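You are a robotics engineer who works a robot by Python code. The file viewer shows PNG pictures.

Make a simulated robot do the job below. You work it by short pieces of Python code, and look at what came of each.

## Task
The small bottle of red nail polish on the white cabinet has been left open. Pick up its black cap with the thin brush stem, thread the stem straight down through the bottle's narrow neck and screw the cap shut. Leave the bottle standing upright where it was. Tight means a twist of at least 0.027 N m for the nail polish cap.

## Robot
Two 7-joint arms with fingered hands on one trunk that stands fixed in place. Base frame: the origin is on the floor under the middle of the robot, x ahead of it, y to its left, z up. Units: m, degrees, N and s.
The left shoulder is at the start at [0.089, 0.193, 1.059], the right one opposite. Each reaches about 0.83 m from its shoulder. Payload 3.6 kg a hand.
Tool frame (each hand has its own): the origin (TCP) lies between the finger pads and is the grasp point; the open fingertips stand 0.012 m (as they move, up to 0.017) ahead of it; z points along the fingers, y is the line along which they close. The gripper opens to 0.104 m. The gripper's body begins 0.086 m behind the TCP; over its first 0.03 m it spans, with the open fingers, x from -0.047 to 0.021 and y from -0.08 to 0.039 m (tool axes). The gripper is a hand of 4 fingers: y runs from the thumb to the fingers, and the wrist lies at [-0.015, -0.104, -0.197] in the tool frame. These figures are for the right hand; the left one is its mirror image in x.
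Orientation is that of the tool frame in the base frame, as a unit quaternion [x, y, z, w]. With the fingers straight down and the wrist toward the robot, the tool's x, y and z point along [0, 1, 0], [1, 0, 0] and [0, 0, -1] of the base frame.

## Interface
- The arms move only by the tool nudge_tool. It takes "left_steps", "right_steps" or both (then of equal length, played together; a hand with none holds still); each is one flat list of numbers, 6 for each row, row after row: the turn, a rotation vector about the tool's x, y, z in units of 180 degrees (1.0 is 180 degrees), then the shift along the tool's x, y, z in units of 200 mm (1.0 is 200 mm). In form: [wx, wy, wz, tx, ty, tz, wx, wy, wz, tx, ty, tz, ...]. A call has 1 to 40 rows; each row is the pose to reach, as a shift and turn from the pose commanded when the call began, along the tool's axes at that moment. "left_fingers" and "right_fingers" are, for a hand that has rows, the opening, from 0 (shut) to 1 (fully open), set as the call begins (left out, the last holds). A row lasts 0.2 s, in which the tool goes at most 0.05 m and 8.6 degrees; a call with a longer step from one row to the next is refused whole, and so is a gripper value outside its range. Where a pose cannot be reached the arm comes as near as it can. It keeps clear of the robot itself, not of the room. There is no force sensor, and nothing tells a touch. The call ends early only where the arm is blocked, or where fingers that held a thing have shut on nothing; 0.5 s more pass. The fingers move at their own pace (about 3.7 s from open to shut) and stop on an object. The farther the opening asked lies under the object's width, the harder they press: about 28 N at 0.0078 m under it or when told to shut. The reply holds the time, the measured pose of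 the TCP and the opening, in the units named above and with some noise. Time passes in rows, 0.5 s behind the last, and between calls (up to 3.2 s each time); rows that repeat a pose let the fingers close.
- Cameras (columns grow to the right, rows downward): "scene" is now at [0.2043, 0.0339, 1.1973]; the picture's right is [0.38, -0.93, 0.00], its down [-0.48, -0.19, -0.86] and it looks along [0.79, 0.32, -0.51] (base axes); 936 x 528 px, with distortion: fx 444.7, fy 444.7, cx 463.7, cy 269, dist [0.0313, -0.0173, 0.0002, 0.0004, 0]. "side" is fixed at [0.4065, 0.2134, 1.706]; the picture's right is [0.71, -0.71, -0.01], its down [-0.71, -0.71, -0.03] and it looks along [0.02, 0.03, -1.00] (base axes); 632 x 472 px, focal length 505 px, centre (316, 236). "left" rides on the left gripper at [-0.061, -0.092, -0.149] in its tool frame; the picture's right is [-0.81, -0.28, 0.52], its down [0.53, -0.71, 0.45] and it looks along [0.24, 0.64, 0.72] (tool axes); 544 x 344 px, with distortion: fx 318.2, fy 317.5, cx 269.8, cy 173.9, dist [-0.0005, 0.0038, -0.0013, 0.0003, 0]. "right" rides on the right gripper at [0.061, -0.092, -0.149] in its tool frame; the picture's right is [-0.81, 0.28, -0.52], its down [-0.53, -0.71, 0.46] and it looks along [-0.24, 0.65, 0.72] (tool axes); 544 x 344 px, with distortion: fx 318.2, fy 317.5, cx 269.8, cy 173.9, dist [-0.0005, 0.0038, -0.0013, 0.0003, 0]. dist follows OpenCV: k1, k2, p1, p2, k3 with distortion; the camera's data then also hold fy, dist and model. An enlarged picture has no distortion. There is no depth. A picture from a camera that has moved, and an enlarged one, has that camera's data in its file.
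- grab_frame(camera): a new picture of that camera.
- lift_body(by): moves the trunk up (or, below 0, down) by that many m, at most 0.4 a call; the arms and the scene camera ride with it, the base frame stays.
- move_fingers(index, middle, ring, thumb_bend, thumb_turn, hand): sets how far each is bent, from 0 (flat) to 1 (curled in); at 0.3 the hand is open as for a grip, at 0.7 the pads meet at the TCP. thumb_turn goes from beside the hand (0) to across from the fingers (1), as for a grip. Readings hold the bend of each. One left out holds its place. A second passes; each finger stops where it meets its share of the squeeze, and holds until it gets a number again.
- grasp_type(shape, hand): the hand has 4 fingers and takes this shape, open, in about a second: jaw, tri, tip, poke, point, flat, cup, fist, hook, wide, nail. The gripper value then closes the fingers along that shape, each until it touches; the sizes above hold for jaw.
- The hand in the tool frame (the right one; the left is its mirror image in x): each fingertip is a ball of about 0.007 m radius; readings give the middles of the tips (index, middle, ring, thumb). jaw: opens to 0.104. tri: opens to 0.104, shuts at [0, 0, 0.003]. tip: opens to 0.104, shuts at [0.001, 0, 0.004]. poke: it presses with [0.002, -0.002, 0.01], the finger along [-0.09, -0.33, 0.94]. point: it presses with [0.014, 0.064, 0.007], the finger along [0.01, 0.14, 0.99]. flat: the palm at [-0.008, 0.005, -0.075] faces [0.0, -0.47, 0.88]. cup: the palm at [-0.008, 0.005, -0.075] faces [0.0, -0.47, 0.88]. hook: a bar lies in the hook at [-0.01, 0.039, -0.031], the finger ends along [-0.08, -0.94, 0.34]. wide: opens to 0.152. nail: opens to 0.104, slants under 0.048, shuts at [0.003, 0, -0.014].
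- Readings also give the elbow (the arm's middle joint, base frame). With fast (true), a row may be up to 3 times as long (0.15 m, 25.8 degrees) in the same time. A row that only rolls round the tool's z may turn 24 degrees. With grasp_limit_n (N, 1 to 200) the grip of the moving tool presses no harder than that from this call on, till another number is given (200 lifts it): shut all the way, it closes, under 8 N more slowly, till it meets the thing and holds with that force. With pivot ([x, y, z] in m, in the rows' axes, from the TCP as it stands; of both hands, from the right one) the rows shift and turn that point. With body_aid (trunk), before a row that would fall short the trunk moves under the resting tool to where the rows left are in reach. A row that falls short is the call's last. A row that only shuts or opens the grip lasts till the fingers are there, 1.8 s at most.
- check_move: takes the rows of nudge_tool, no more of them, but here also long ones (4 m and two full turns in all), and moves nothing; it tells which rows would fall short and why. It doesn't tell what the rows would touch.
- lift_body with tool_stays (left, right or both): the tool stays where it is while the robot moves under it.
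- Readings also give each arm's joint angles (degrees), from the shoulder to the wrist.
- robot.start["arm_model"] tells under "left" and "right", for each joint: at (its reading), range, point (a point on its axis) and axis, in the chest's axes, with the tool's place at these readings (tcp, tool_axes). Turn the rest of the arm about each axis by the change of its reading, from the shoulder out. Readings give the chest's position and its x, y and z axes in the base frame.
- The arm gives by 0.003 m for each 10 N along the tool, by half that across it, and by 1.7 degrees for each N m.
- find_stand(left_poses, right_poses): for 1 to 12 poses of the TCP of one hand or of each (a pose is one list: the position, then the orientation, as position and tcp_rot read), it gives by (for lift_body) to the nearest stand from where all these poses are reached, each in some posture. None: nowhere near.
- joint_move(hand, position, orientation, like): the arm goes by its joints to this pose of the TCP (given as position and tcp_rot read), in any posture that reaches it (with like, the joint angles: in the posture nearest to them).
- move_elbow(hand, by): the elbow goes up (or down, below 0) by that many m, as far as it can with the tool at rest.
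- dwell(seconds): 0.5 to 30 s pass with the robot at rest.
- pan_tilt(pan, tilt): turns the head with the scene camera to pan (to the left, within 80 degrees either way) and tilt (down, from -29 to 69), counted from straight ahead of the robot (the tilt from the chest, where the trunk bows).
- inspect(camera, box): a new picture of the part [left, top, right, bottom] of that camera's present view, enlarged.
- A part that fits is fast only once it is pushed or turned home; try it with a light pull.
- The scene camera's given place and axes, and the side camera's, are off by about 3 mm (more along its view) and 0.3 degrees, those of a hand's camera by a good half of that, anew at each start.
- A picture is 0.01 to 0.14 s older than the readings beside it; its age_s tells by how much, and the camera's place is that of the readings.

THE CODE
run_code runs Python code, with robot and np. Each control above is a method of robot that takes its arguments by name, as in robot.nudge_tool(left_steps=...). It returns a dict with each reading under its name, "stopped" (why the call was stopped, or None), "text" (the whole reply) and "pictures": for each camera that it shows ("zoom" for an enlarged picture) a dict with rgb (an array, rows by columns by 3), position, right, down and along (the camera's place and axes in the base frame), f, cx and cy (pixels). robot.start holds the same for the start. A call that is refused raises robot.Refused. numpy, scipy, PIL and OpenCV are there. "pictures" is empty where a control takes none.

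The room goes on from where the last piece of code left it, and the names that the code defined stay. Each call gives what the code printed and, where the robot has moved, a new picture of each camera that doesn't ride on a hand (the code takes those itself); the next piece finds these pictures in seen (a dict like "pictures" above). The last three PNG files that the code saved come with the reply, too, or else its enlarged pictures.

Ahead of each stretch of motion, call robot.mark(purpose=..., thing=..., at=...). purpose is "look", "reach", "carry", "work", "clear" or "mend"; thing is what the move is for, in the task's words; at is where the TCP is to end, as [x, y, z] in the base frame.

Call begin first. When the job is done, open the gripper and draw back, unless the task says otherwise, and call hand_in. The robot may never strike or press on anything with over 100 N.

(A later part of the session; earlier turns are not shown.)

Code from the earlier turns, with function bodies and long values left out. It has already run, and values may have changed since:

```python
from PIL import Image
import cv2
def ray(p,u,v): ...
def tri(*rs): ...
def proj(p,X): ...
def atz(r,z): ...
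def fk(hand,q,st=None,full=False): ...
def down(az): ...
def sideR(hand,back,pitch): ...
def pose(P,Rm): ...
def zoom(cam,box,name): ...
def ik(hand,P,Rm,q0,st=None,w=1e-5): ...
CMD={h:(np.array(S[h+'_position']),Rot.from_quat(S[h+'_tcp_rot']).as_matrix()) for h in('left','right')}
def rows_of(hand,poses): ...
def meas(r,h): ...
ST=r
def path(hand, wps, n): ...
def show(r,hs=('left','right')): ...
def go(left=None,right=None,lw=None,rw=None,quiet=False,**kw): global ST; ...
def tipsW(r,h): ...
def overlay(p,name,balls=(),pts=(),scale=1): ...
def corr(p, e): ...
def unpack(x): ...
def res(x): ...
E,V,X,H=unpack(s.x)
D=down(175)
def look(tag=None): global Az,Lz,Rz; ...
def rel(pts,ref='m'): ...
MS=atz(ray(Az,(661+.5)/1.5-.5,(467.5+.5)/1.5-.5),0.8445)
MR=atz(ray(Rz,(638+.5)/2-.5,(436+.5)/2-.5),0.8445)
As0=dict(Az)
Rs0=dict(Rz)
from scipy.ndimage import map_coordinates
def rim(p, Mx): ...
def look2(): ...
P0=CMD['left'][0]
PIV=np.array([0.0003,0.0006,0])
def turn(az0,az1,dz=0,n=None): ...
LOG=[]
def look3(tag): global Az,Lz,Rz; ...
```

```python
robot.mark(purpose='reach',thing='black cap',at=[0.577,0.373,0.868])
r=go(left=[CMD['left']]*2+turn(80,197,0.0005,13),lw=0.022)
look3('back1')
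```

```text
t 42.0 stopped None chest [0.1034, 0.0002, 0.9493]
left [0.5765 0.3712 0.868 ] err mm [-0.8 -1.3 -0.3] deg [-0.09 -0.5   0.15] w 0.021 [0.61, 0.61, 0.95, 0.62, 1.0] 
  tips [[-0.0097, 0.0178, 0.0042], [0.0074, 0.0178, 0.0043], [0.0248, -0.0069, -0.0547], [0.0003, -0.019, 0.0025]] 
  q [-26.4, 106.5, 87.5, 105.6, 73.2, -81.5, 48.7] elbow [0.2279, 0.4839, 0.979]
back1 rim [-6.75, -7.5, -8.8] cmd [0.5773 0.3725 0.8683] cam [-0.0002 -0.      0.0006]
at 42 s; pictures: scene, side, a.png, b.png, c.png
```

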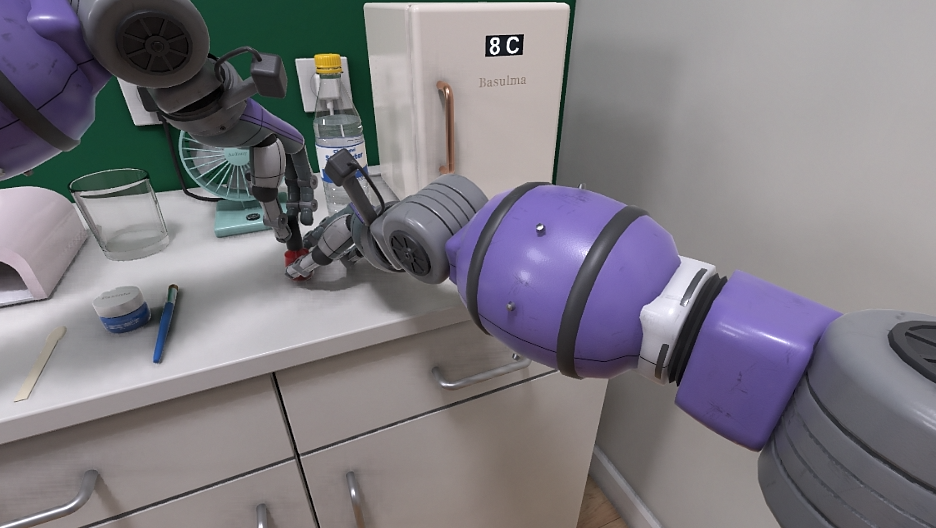

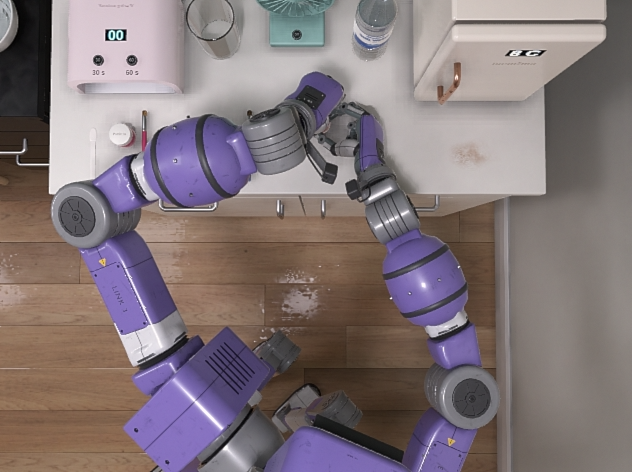

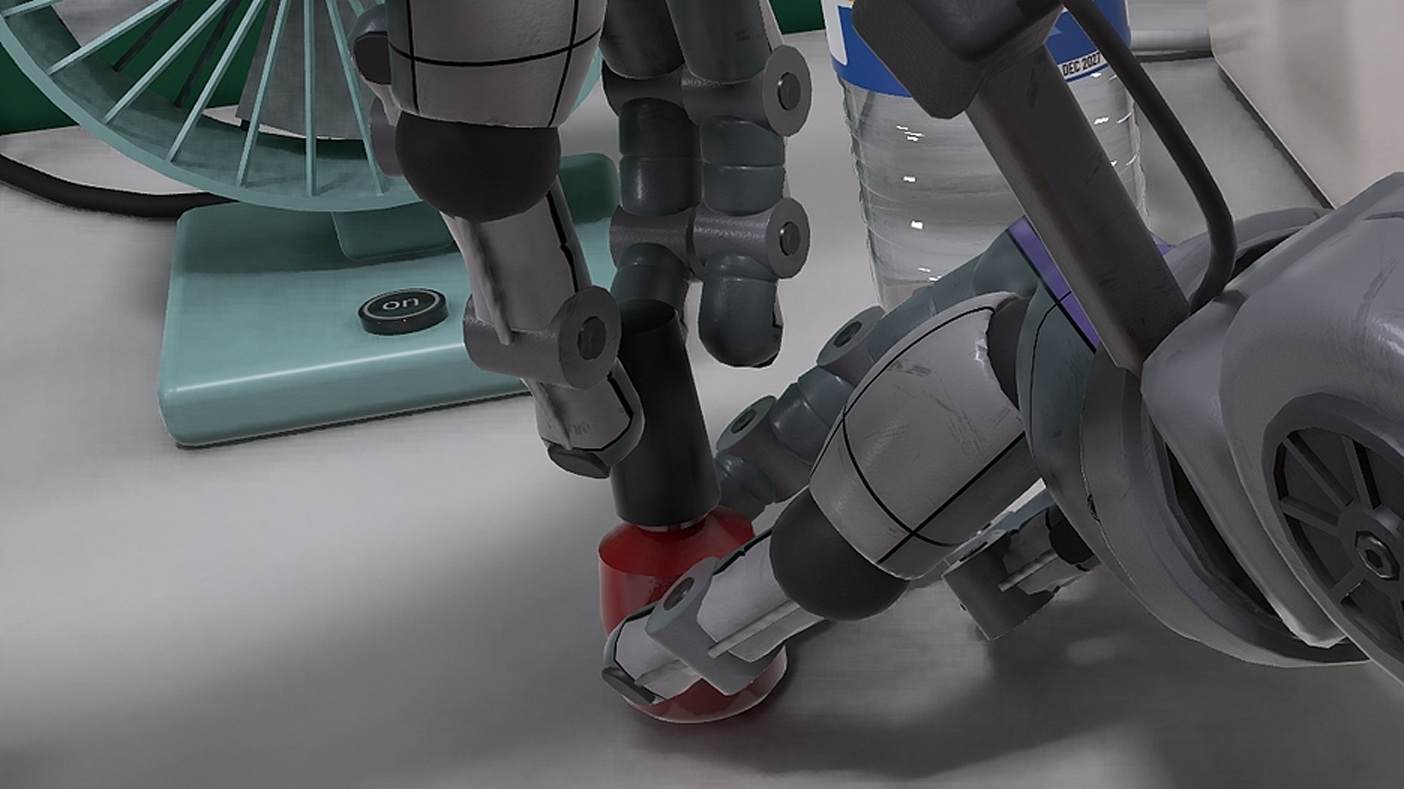

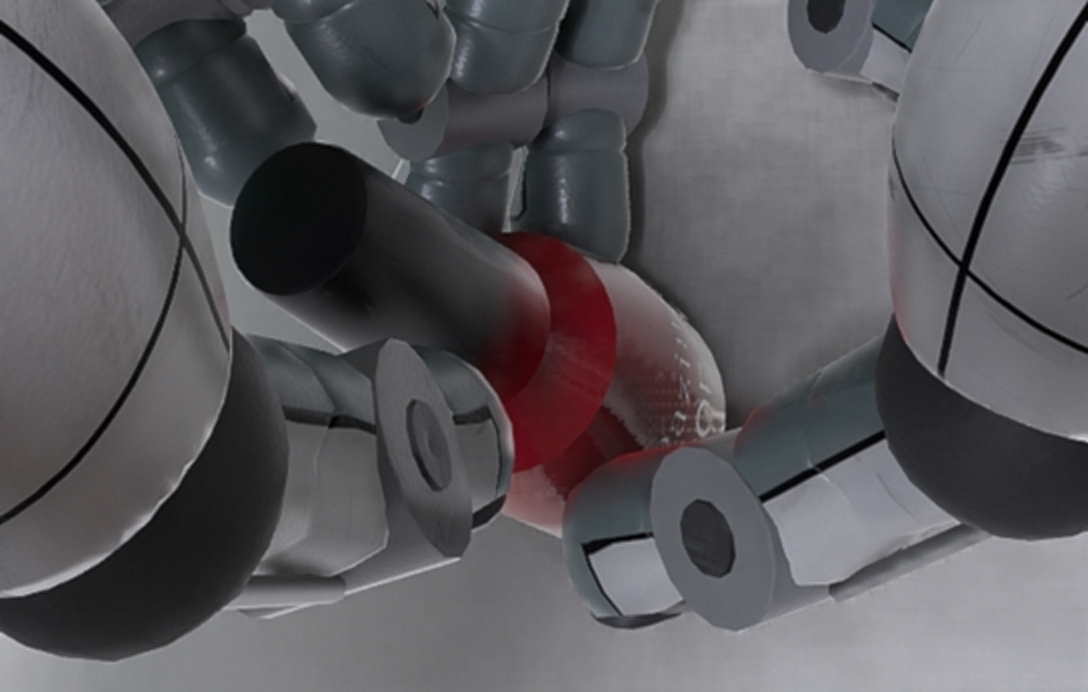

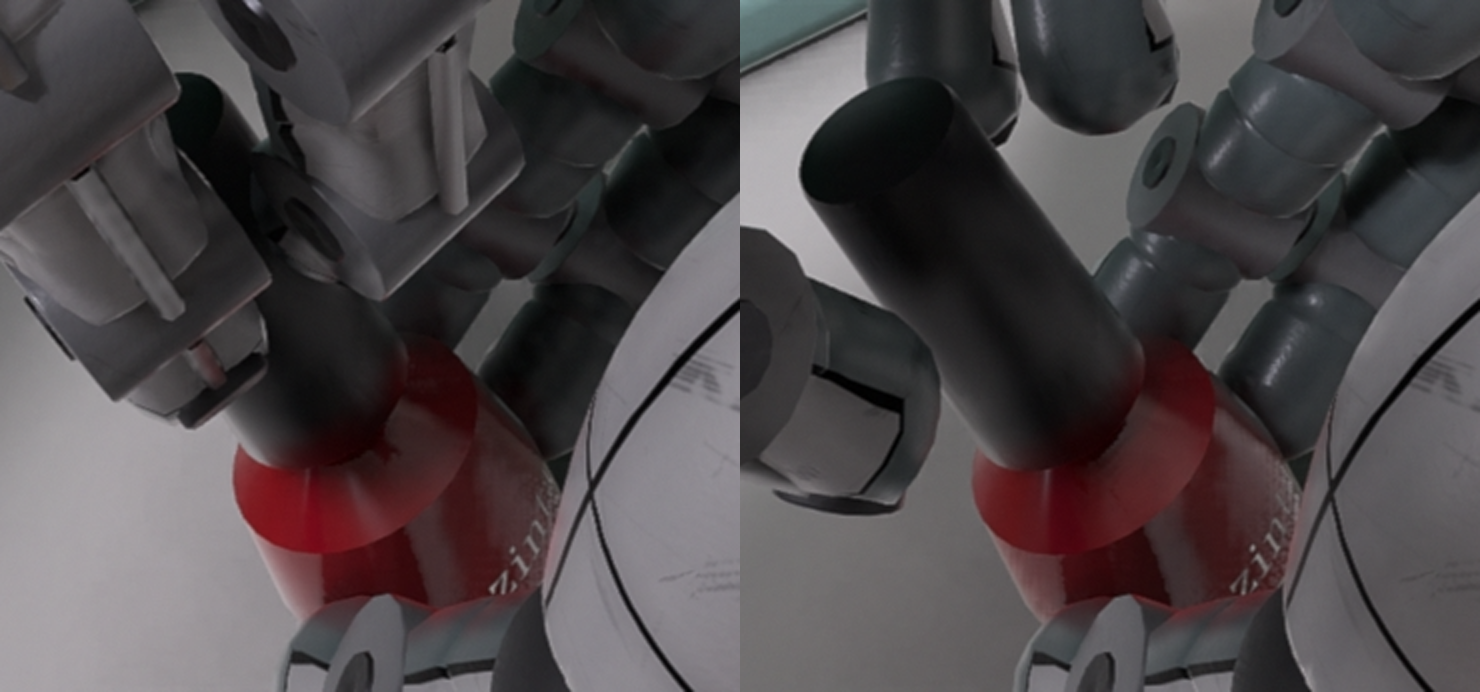

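```python
robot.mark(purpose='work',thing='black cap',at=[0.577,0.373,0.867])
r=go(left=[CMD['left']],lw=0.0,grasp_limit_n=7.5)
r=go(left=turn(197,100,-0.0015,14))
look3('turn2')
```

```text
t 43.5 stopped None chest [0.1034, 0.0001, 0.9493]
left [0.5765 0.3714 0.8681] err mm [-0.8 -1.1 -0.2] deg [ 0.   -0.57 -0.17] w 0.0059 [0.67, 0.67, 0.99, 0.67, 1.0] 
  tips [[-0.0091, 0.0103, 0.0037], [0.0082, 0.0109, 0.0053], [0.0245, -0.0064, -0.061], [0.0004, -0.0125, 0.0031]] 
  q [-26.4, 106.6, 87.6, 105.5, 73.2, -81.5, 48.6] elbow [0.2279, 0.4839, 0.979]
t 46.7 stopped None chest [0.1034, 0.0001, 0.9493]
left [0.5782 0.3725 0.8677] err mm [ 0.8 -1.   0.9] deg [-0.1  -0.12 -0.02] w 0.0071 [0.68, 0.67, 1.0, 0.67, 1.0] 
  tips [[-0.0091, 0.0103, 0.0037], [0.0088, 0.0113, 0.0051], [0.0245, -0.0034, -0.0657], [-0.0005, -0.0116, 0.0034]] 
  q [-36.0, 121.3, 95.7, 57.7, 123.8, -98.5, -72.5] elbow [0.3003, 0.4411, 0.9801]
turn2 rim [-7.5, -8.0, -9.25] cmd [0.5774 0.3735 0.8668] cam [-0.0002 -0.0001  0.0005]
at 47 s; pictures: scene, side, a.png, b.png, c.png
```

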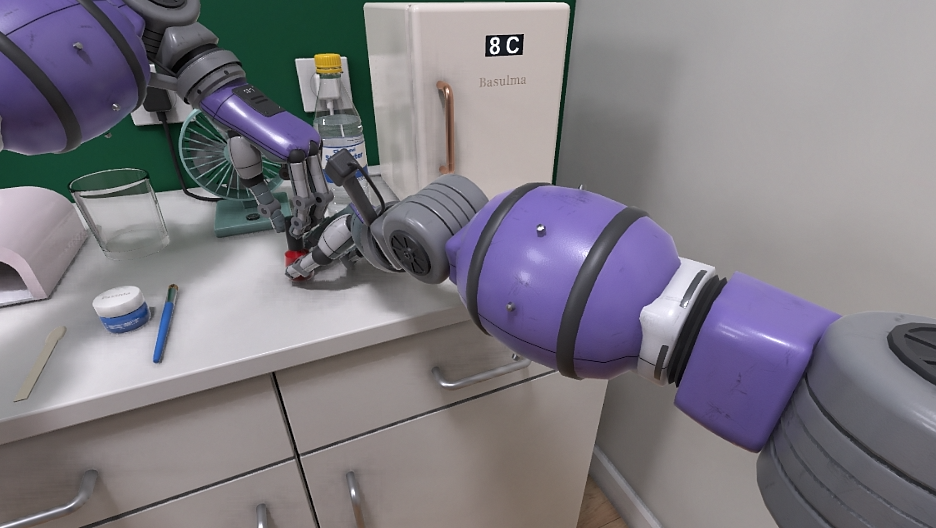

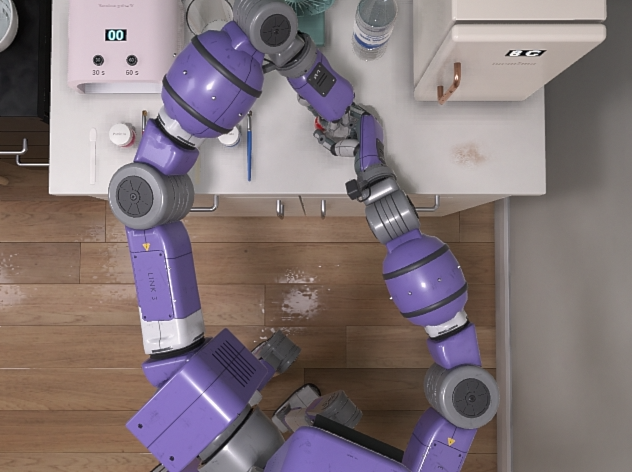

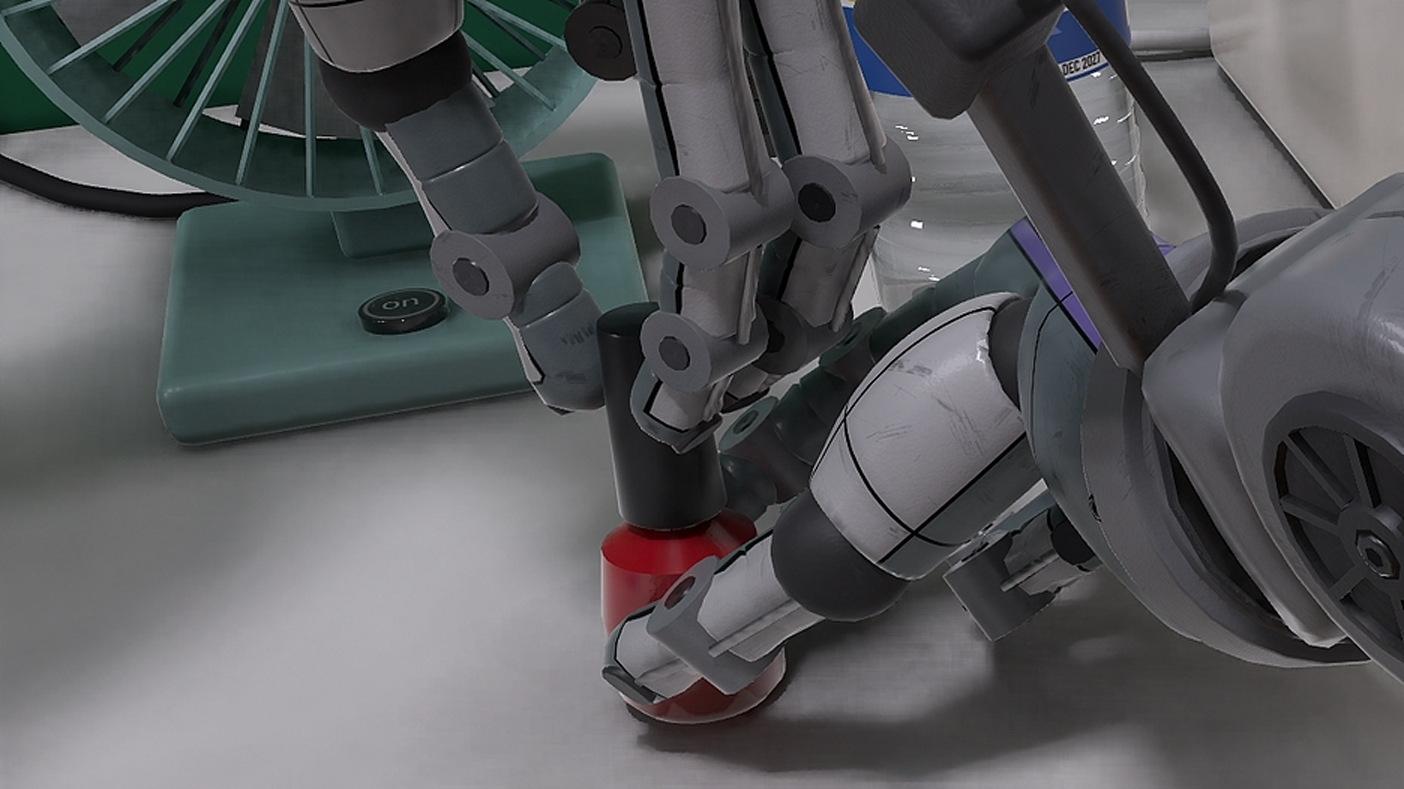

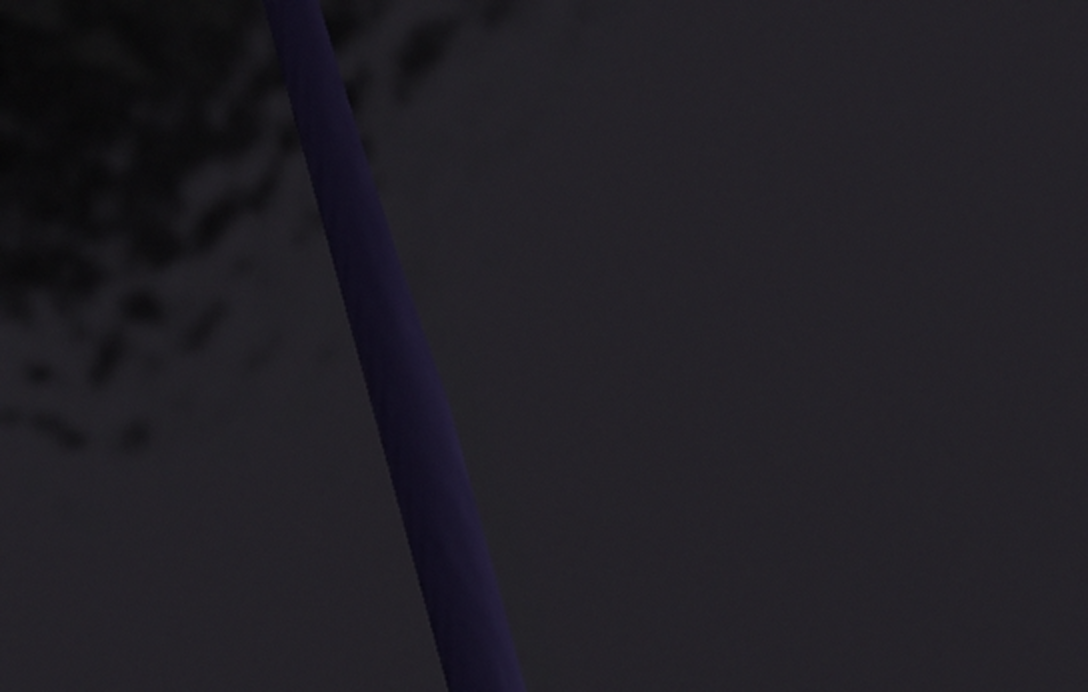

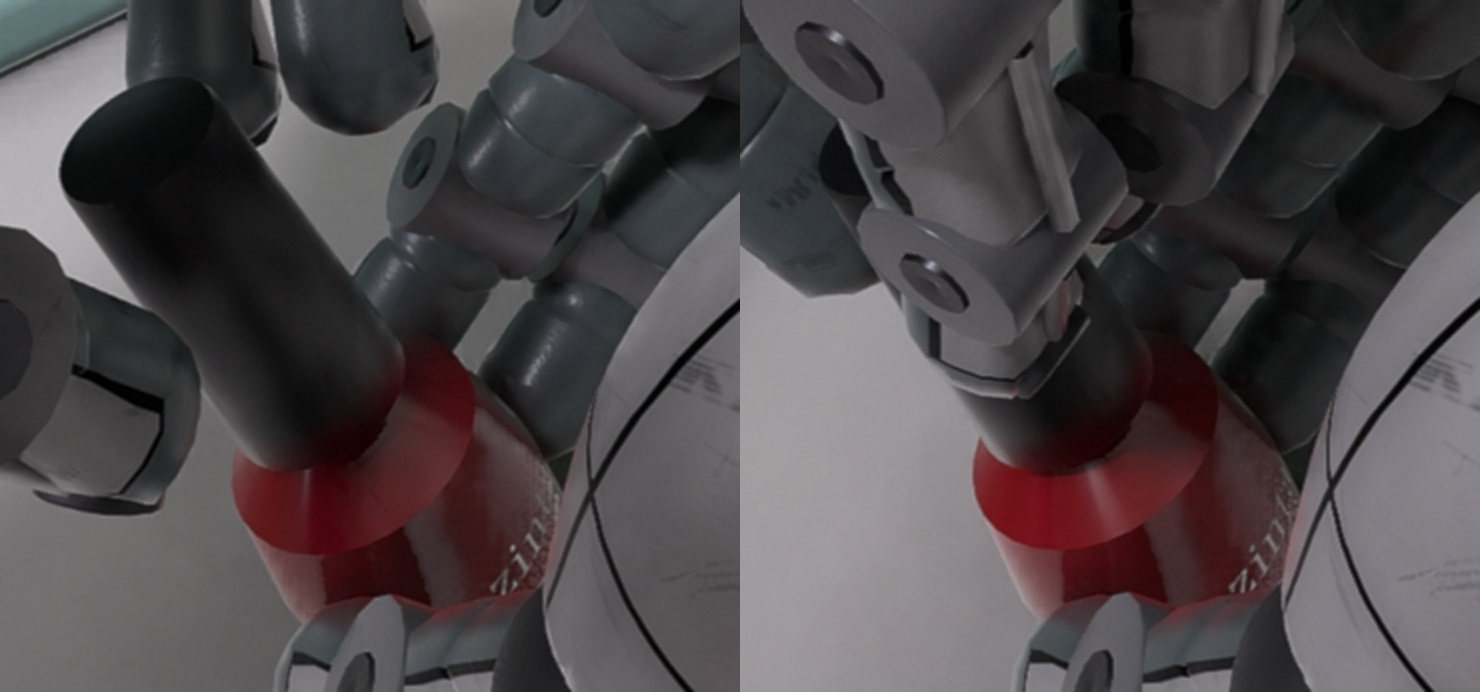

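```python
robot.mark(purpose='reach',thing='black cap',at=[0.577,0.373,0.867])
r=go(left=[CMD['left']]*2+turn(100,212,0.0007,13),lw=0.022)
look3('back2')
assert not r['stopped']
robot.mark(purpose='work',thing='black cap',at=[0.577,0.373,0.866])
r=go(left=[CMD['left']],lw=0.0)
look3('grip3')
r=go(left=turn(212,115,-0.0015,14))
look3('turn3')
def strip(idx,name):
    ims=[]
    for i in idx:
        p=LOG[i][1];u=proj(p,MS+[0,0,-0.010]).round().astype(int)
        im=cv2.resize(p['rgb'][u[1]-55:u[1]+55,u[0]-62:u[0]+62],None,fx=3,fy=3,interpolation=cv2.INTER_CUBIC)
        cv2.putText(im,LOG[i][0],(5,20),0,0.6,(255,255,0),1);ims.append(im)
    Image.fromarray(np.hstack(ims)).save(name+'.png')
strip([0,1,3,-1],'a')
```

```text
t 50.8 stopped None chest [0.1036, 0.0, 0.9488]
left [0.5777 0.3714 0.8676] err mm [ 0.3 -1.   0.1] deg [-0.22 -0.4   0.26] w 0.025 [0.62, 0.62, 0.95, 0.6, 1.0] 
  tips [[-0.0089, 0.0187, 0.0041], [0.0085, 0.0178, 0.0037], [0.0243, -0.0074, -0.0546], [0.0005, -0.0187, 0.0014]] 
  q [-26.7, 110.1, 87.2, 106.2, 67.9, -89.9, 65.4] elbow [0.2432, 0.4738, 0.9844]
back2 rim [-6.9, -7.65, -9.0] cmd [0.5774 0.3724 0.8675] cam [ 0.     -0.0002  0.    ]
t 52.5 stopped None chest [0.1036, 0.0001, 0.9488]
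left [0.5777 0.3716 0.8677] err mm [ 0.3 -0.8  0.2] deg [ 0.03 -0.41  0.1 ] w 0.0069 [0.7, 0.68, 0.98, 0.66, 1.0] 
  tips [[-0.0082, 0.0072, 0.005], [0.0089, 0.0102, 0.0041], [0.026, -0.0071, -0.0597], [0.0004, -0.0147, 0.0022]] 
  q [-26.7, 110.1, 87.2, 106.1, 67.9, -89.9, 65.2] elbow [0.2432, 0.4738, 0.9844]
grip3 rim [-8.4, -9.55, -10.65] cmd [0.5774 0.3724 0.8675] cam [ 0.     -0.0001  0.0001]
t 55.7 stopped None chest [0.1036, 0.0001, 0.949]
left [0.5774 0.372  0.8651] err mm [ 0.2 -1.4 -0.9] deg [ 0.09  0.14 -0.04] w 0.0069 [0.7, 0.69, 1.0, 0.65, 1.0] 
  tips [[-0.0082, 0.0072, 0.005], [0.0086, 0.0081, 0.0042], [0.0254, -0.0038, -0.0649], [0.0004, -0.0147, 0.0022]] 
  q [-33.6, 114.8, 92.6, 69.2, 121.8, -87.7, -56.5] elbow [0.2725, 0.465, 0.9787]
turn3 rim [-8.45, -9.5, -9.9] cmd [0.5772 0.3734 0.866 ] cam [ 0.     -0.0001  0.0002]
at 56 s; pictures: scene, side, b.png, c.png, a.png
```

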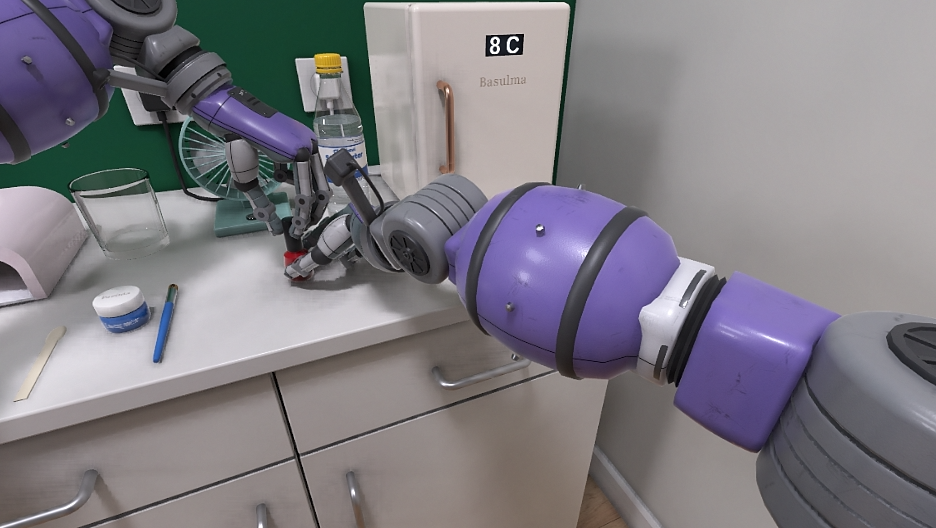

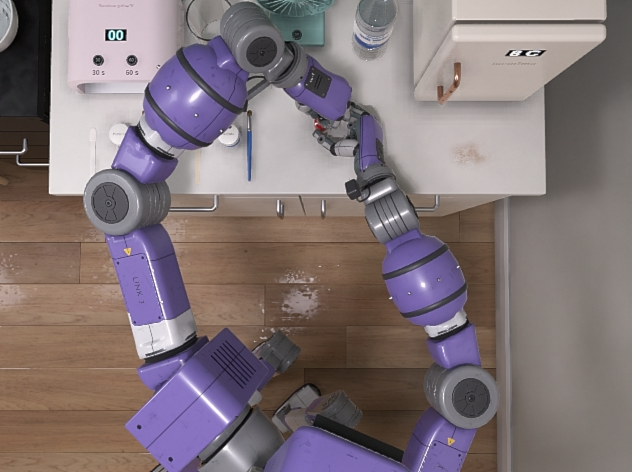

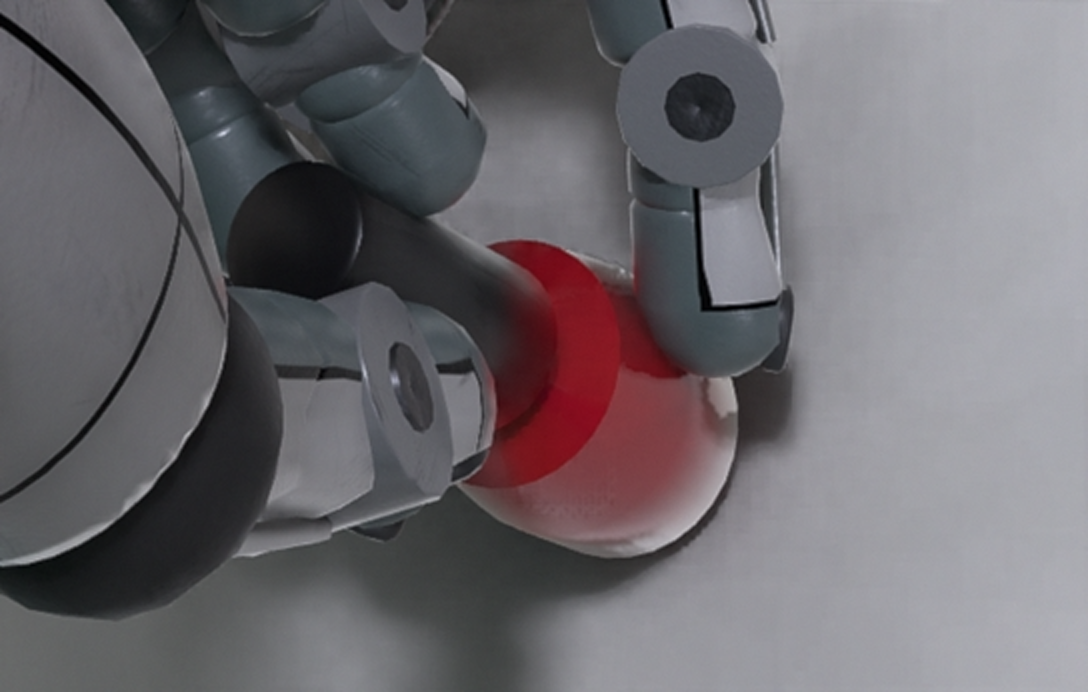

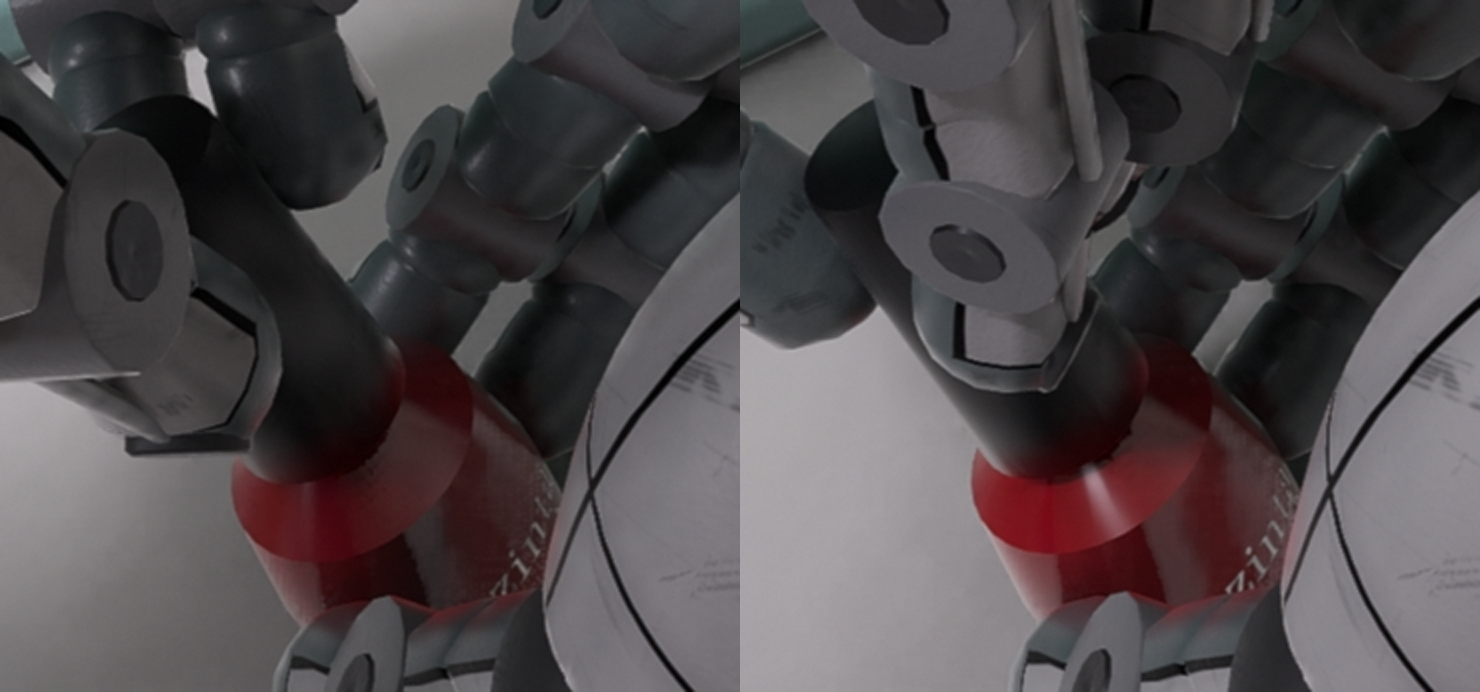

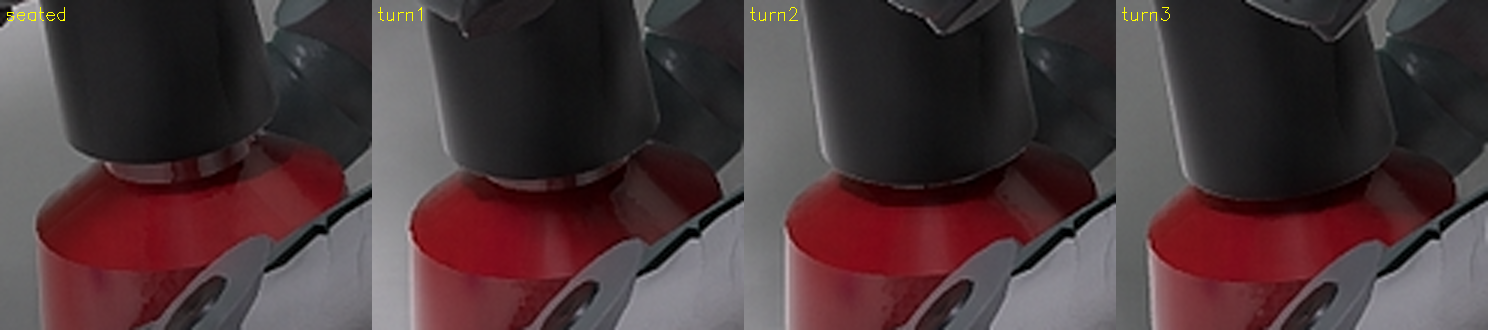

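```python
robot.mark(purpose='reach',thing='black cap',at=[0.577,0.373,0.8667])
r=go(left=[CMD['left']]*2+turn(115,212,0.0007,12),lw=0.022)
look3('back3')
assert not r['stopped']
robot.mark(purpose='work',thing='black cap',at=[0.577,0.373,0.8655])
r=go(left=[CMD['left']],lw=0.0)
look3('grip4')
r=go(left=turn(212,115,-0.0012,16));show(r,['right'])
look3('turn4')
strip([-4,-3,-2,-1],'a')
```

```text
t 59.7 stopped None chest [0.1034, 0.0001, 0.9495]
left [0.5778 0.3705 0.8653] err mm [ 0.4 -1.9 -1.4] deg [-0.02 -0.51  0.26] w 0.0219 [0.61, 0.62, 0.95, 0.62, 1.0] 
  tips [[-0.0091, 0.0178, 0.0044], [0.0083, 0.0184, 0.004], [0.0246, -0.0068, -0.0547], [0.0002, -0.0201, 0.0036]] 
  q [-25.4, 110.2, 85.3, 106.3, 68.0, -89.3, 65.8] elbow [0.2418, 0.4752, 0.9884]
back3 rim [-8.0, -8.95, -10.4] cmd [0.5774 0.3724 0.8667] cam [-0.0002 -0.0001  0.0008]
t 61.2 stopped None chest [0.1034, 0.0001, 0.9495]
left [0.5777 0.3705 0.8651] err mm [ 0.3 -1.9 -1.6] deg [ 0.08 -0.57  0.1 ] w 0.0091 [0.7, 0.66, 0.97, 0.65, 1.0] 
  tips [[-0.0084, 0.0074, 0.0043], [0.009, 0.0121, 0.0034], [0.0251, -0.0069, -0.059], [0.0004, -0.0121, 0.0029]] 
  q [-25.5, 110.2, 85.3, 106.3, 68.0, -89.3, 65.7] elbow [0.2418, 0.4752, 0.9884]
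grip4 rim [-7.75, -8.8, -9.6] cmd [0.5774 0.3724 0.8667] cam [-0.0002 -0.0001  0.0008]
t 64.9 stopped None chest [0.1034, 0.0001, 0.9498]
left [0.576  0.3729 0.8665] err mm [-1.2 -0.5  1. ] deg [-0.2  -0.16  0.07] w 0.0073 [0.69, 0.67, 1.0, 0.66, 1.0] 
  tips [[-0.0088, 0.0075, 0.0035], [0.0094, 0.0101, 0.005], [0.0248, -0.0041, -0.065], [0.0004, -0.0121, 0.0029]] 
  q [-32.8, 114.8, 90.9, 69.0, 122.7, -87.1, -57.0] elbow [0.267, 0.463, 0.9799]
t 64.9 stopped None chest [0.1034, 0.0001, 0.9498]
right [0.5812 0.3674 0.8208] err mm [ 1.1 -2.7 -0.8] deg [-0.27  0.16 -0.15] w 0.022 [0.62, 0.63, 1.0, 0.6, 1.0] 
  tips [[0.009, 0.0168, 0.0042], [-0.0094, 0.016, 0.004], [-0.0247, -0.0048, -0.0663], [0.0011, -0.0221, 0.0029]] 
  q [127.1, -13.4, -87.3, 58.6, -108.9, 27.9, -96.2] elbow [0.4134, -0.0932, 0.9186]
turn4 rim [-7.2, -8.0, -8.6] cmd [0.5772 0.3734 0.8655] cam [-0.0003  0.      0.001 ]
at 65 s; pictures: scene, side, b.png, c.png, a.png
```

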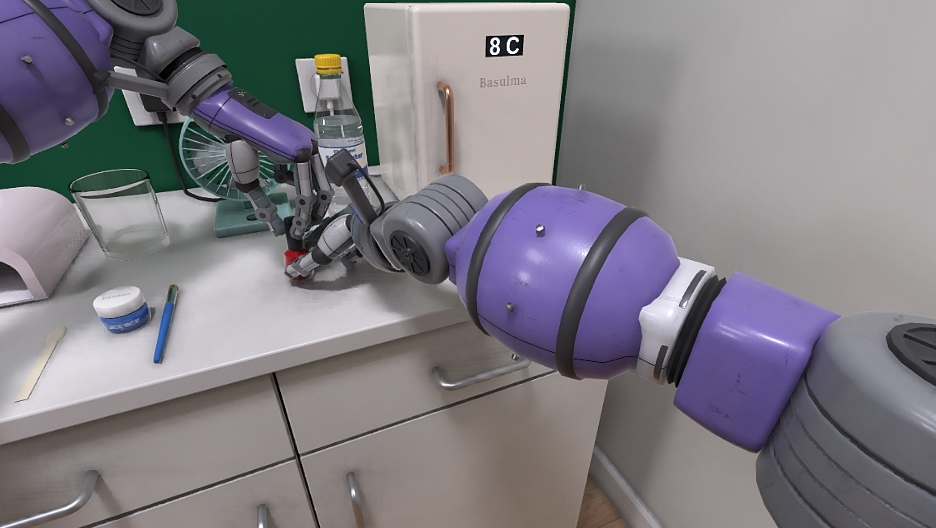

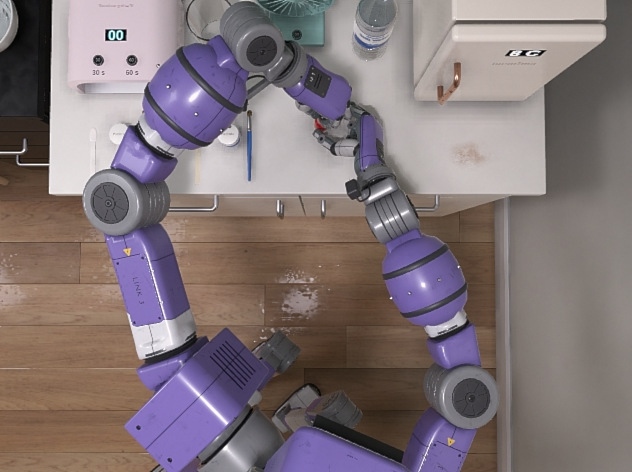

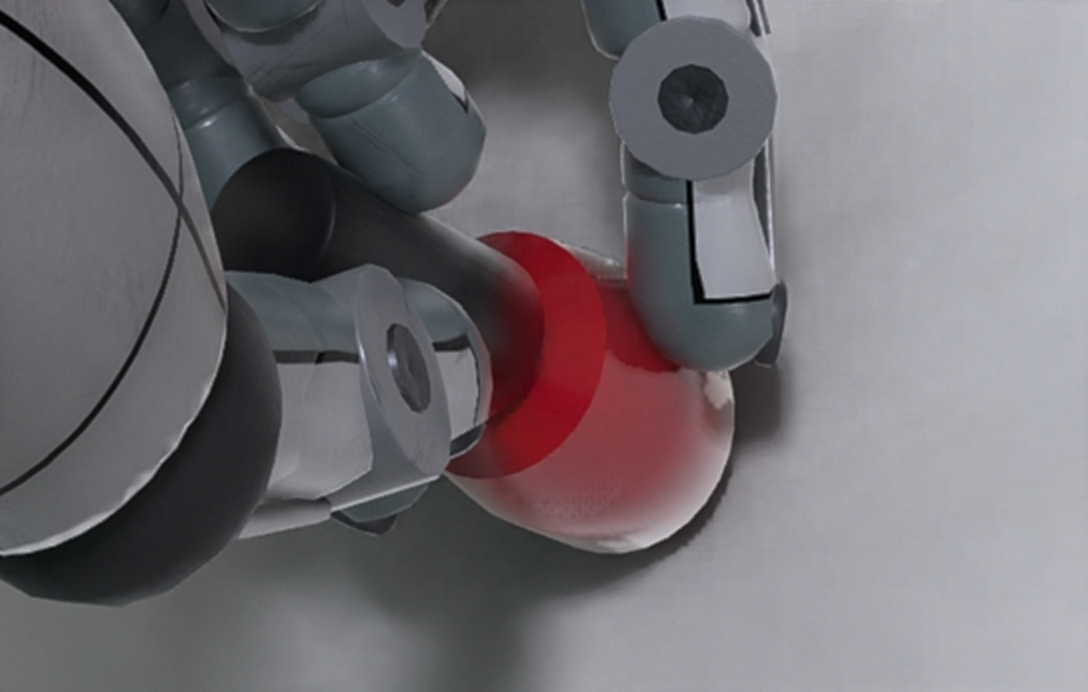

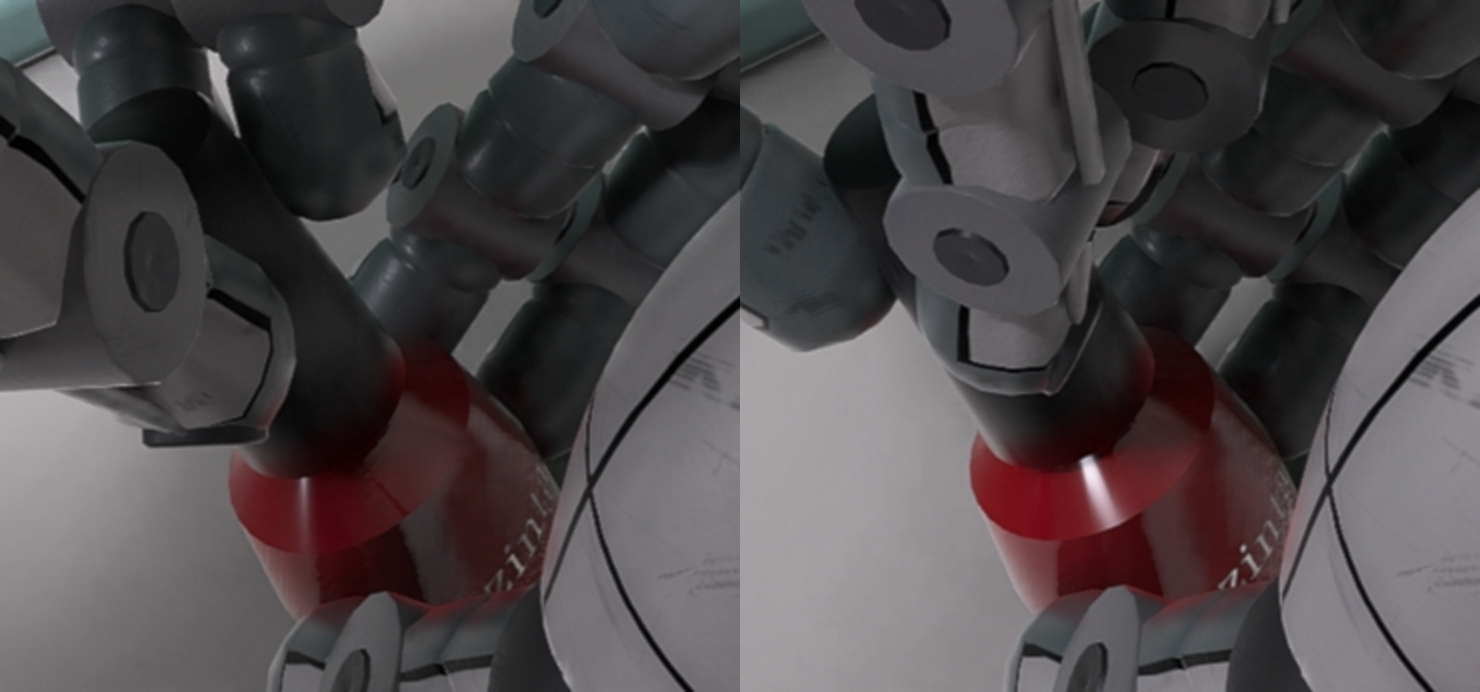

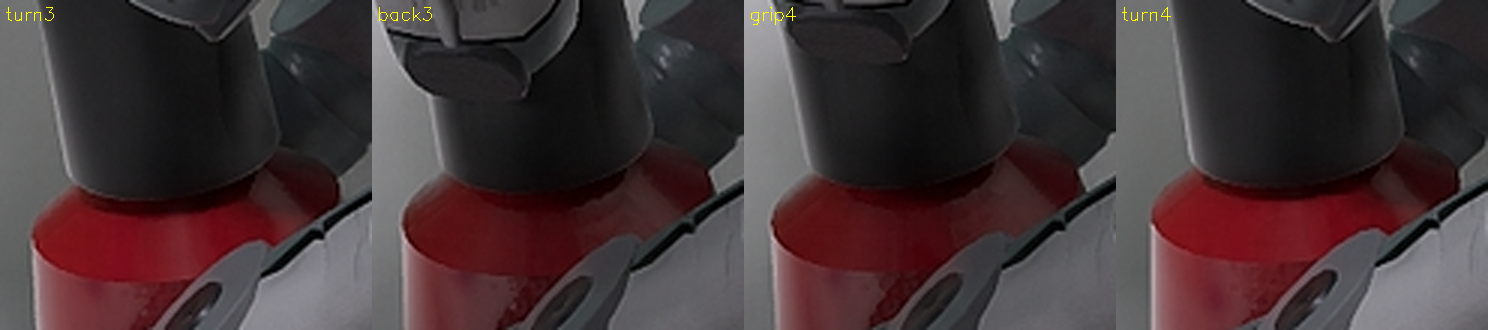

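```python
robot.mark(purpose='work',thing='black cap',at=[0.577,0.373,0.8655])
r=go(left=[CMD['left']],right=[CMD['right']],lw=0.0,rw=0.0,grasp_limit_n=15)
look3('firm')
```

```text
t 65.5 stopped None chest [0.1033, 0.0001, 0.9498]
left [0.5759 0.3727 0.8665] err mm [-1.3 -0.7  1. ] deg [-0.09 -0.14  0.07] w 0.007 [0.7, 0.67, 1.0, 0.66, 1.0] 
  tips [[-0.0077, 0.0071, 0.0038], [0.0094, 0.0101, 0.005], [0.0246, -0.004, -0.0658], [-0.0003, -0.0116, 0.0019]] 
  q [-32.7, 114.8, 90.9, 69.1, 122.7, -87.0, -57.0] elbow [0.267, 0.463, 0.9799]
right [0.5811 0.3676 0.821 ] err mm [ 1.  -2.5 -0.6] deg [-0.27  0.16 -0.15] w 0.0218 [0.62, 0.63, 1.0, 0.6, 1.0] 
  tips [[0.009, 0.0168, 0.0042], [-0.0094, 0.016, 0.0047], [-0.0247, -0.0048, -0.0663], [0.0002, -0.0212, 0.0031]] 
  q [127.1, -13.4, -87.3, 58.5, -108.9, 27.9, -96.2] elbow [0.4134, -0.0932, 0.9186]
firm rim [-6.9, -7.4, -8.25] cmd [0.5772 0.3734 0.8655] cam [-0.0003 -0.      0.0011]
at 66 s; pictures: scene, side, a.png, b.png, c.png
```

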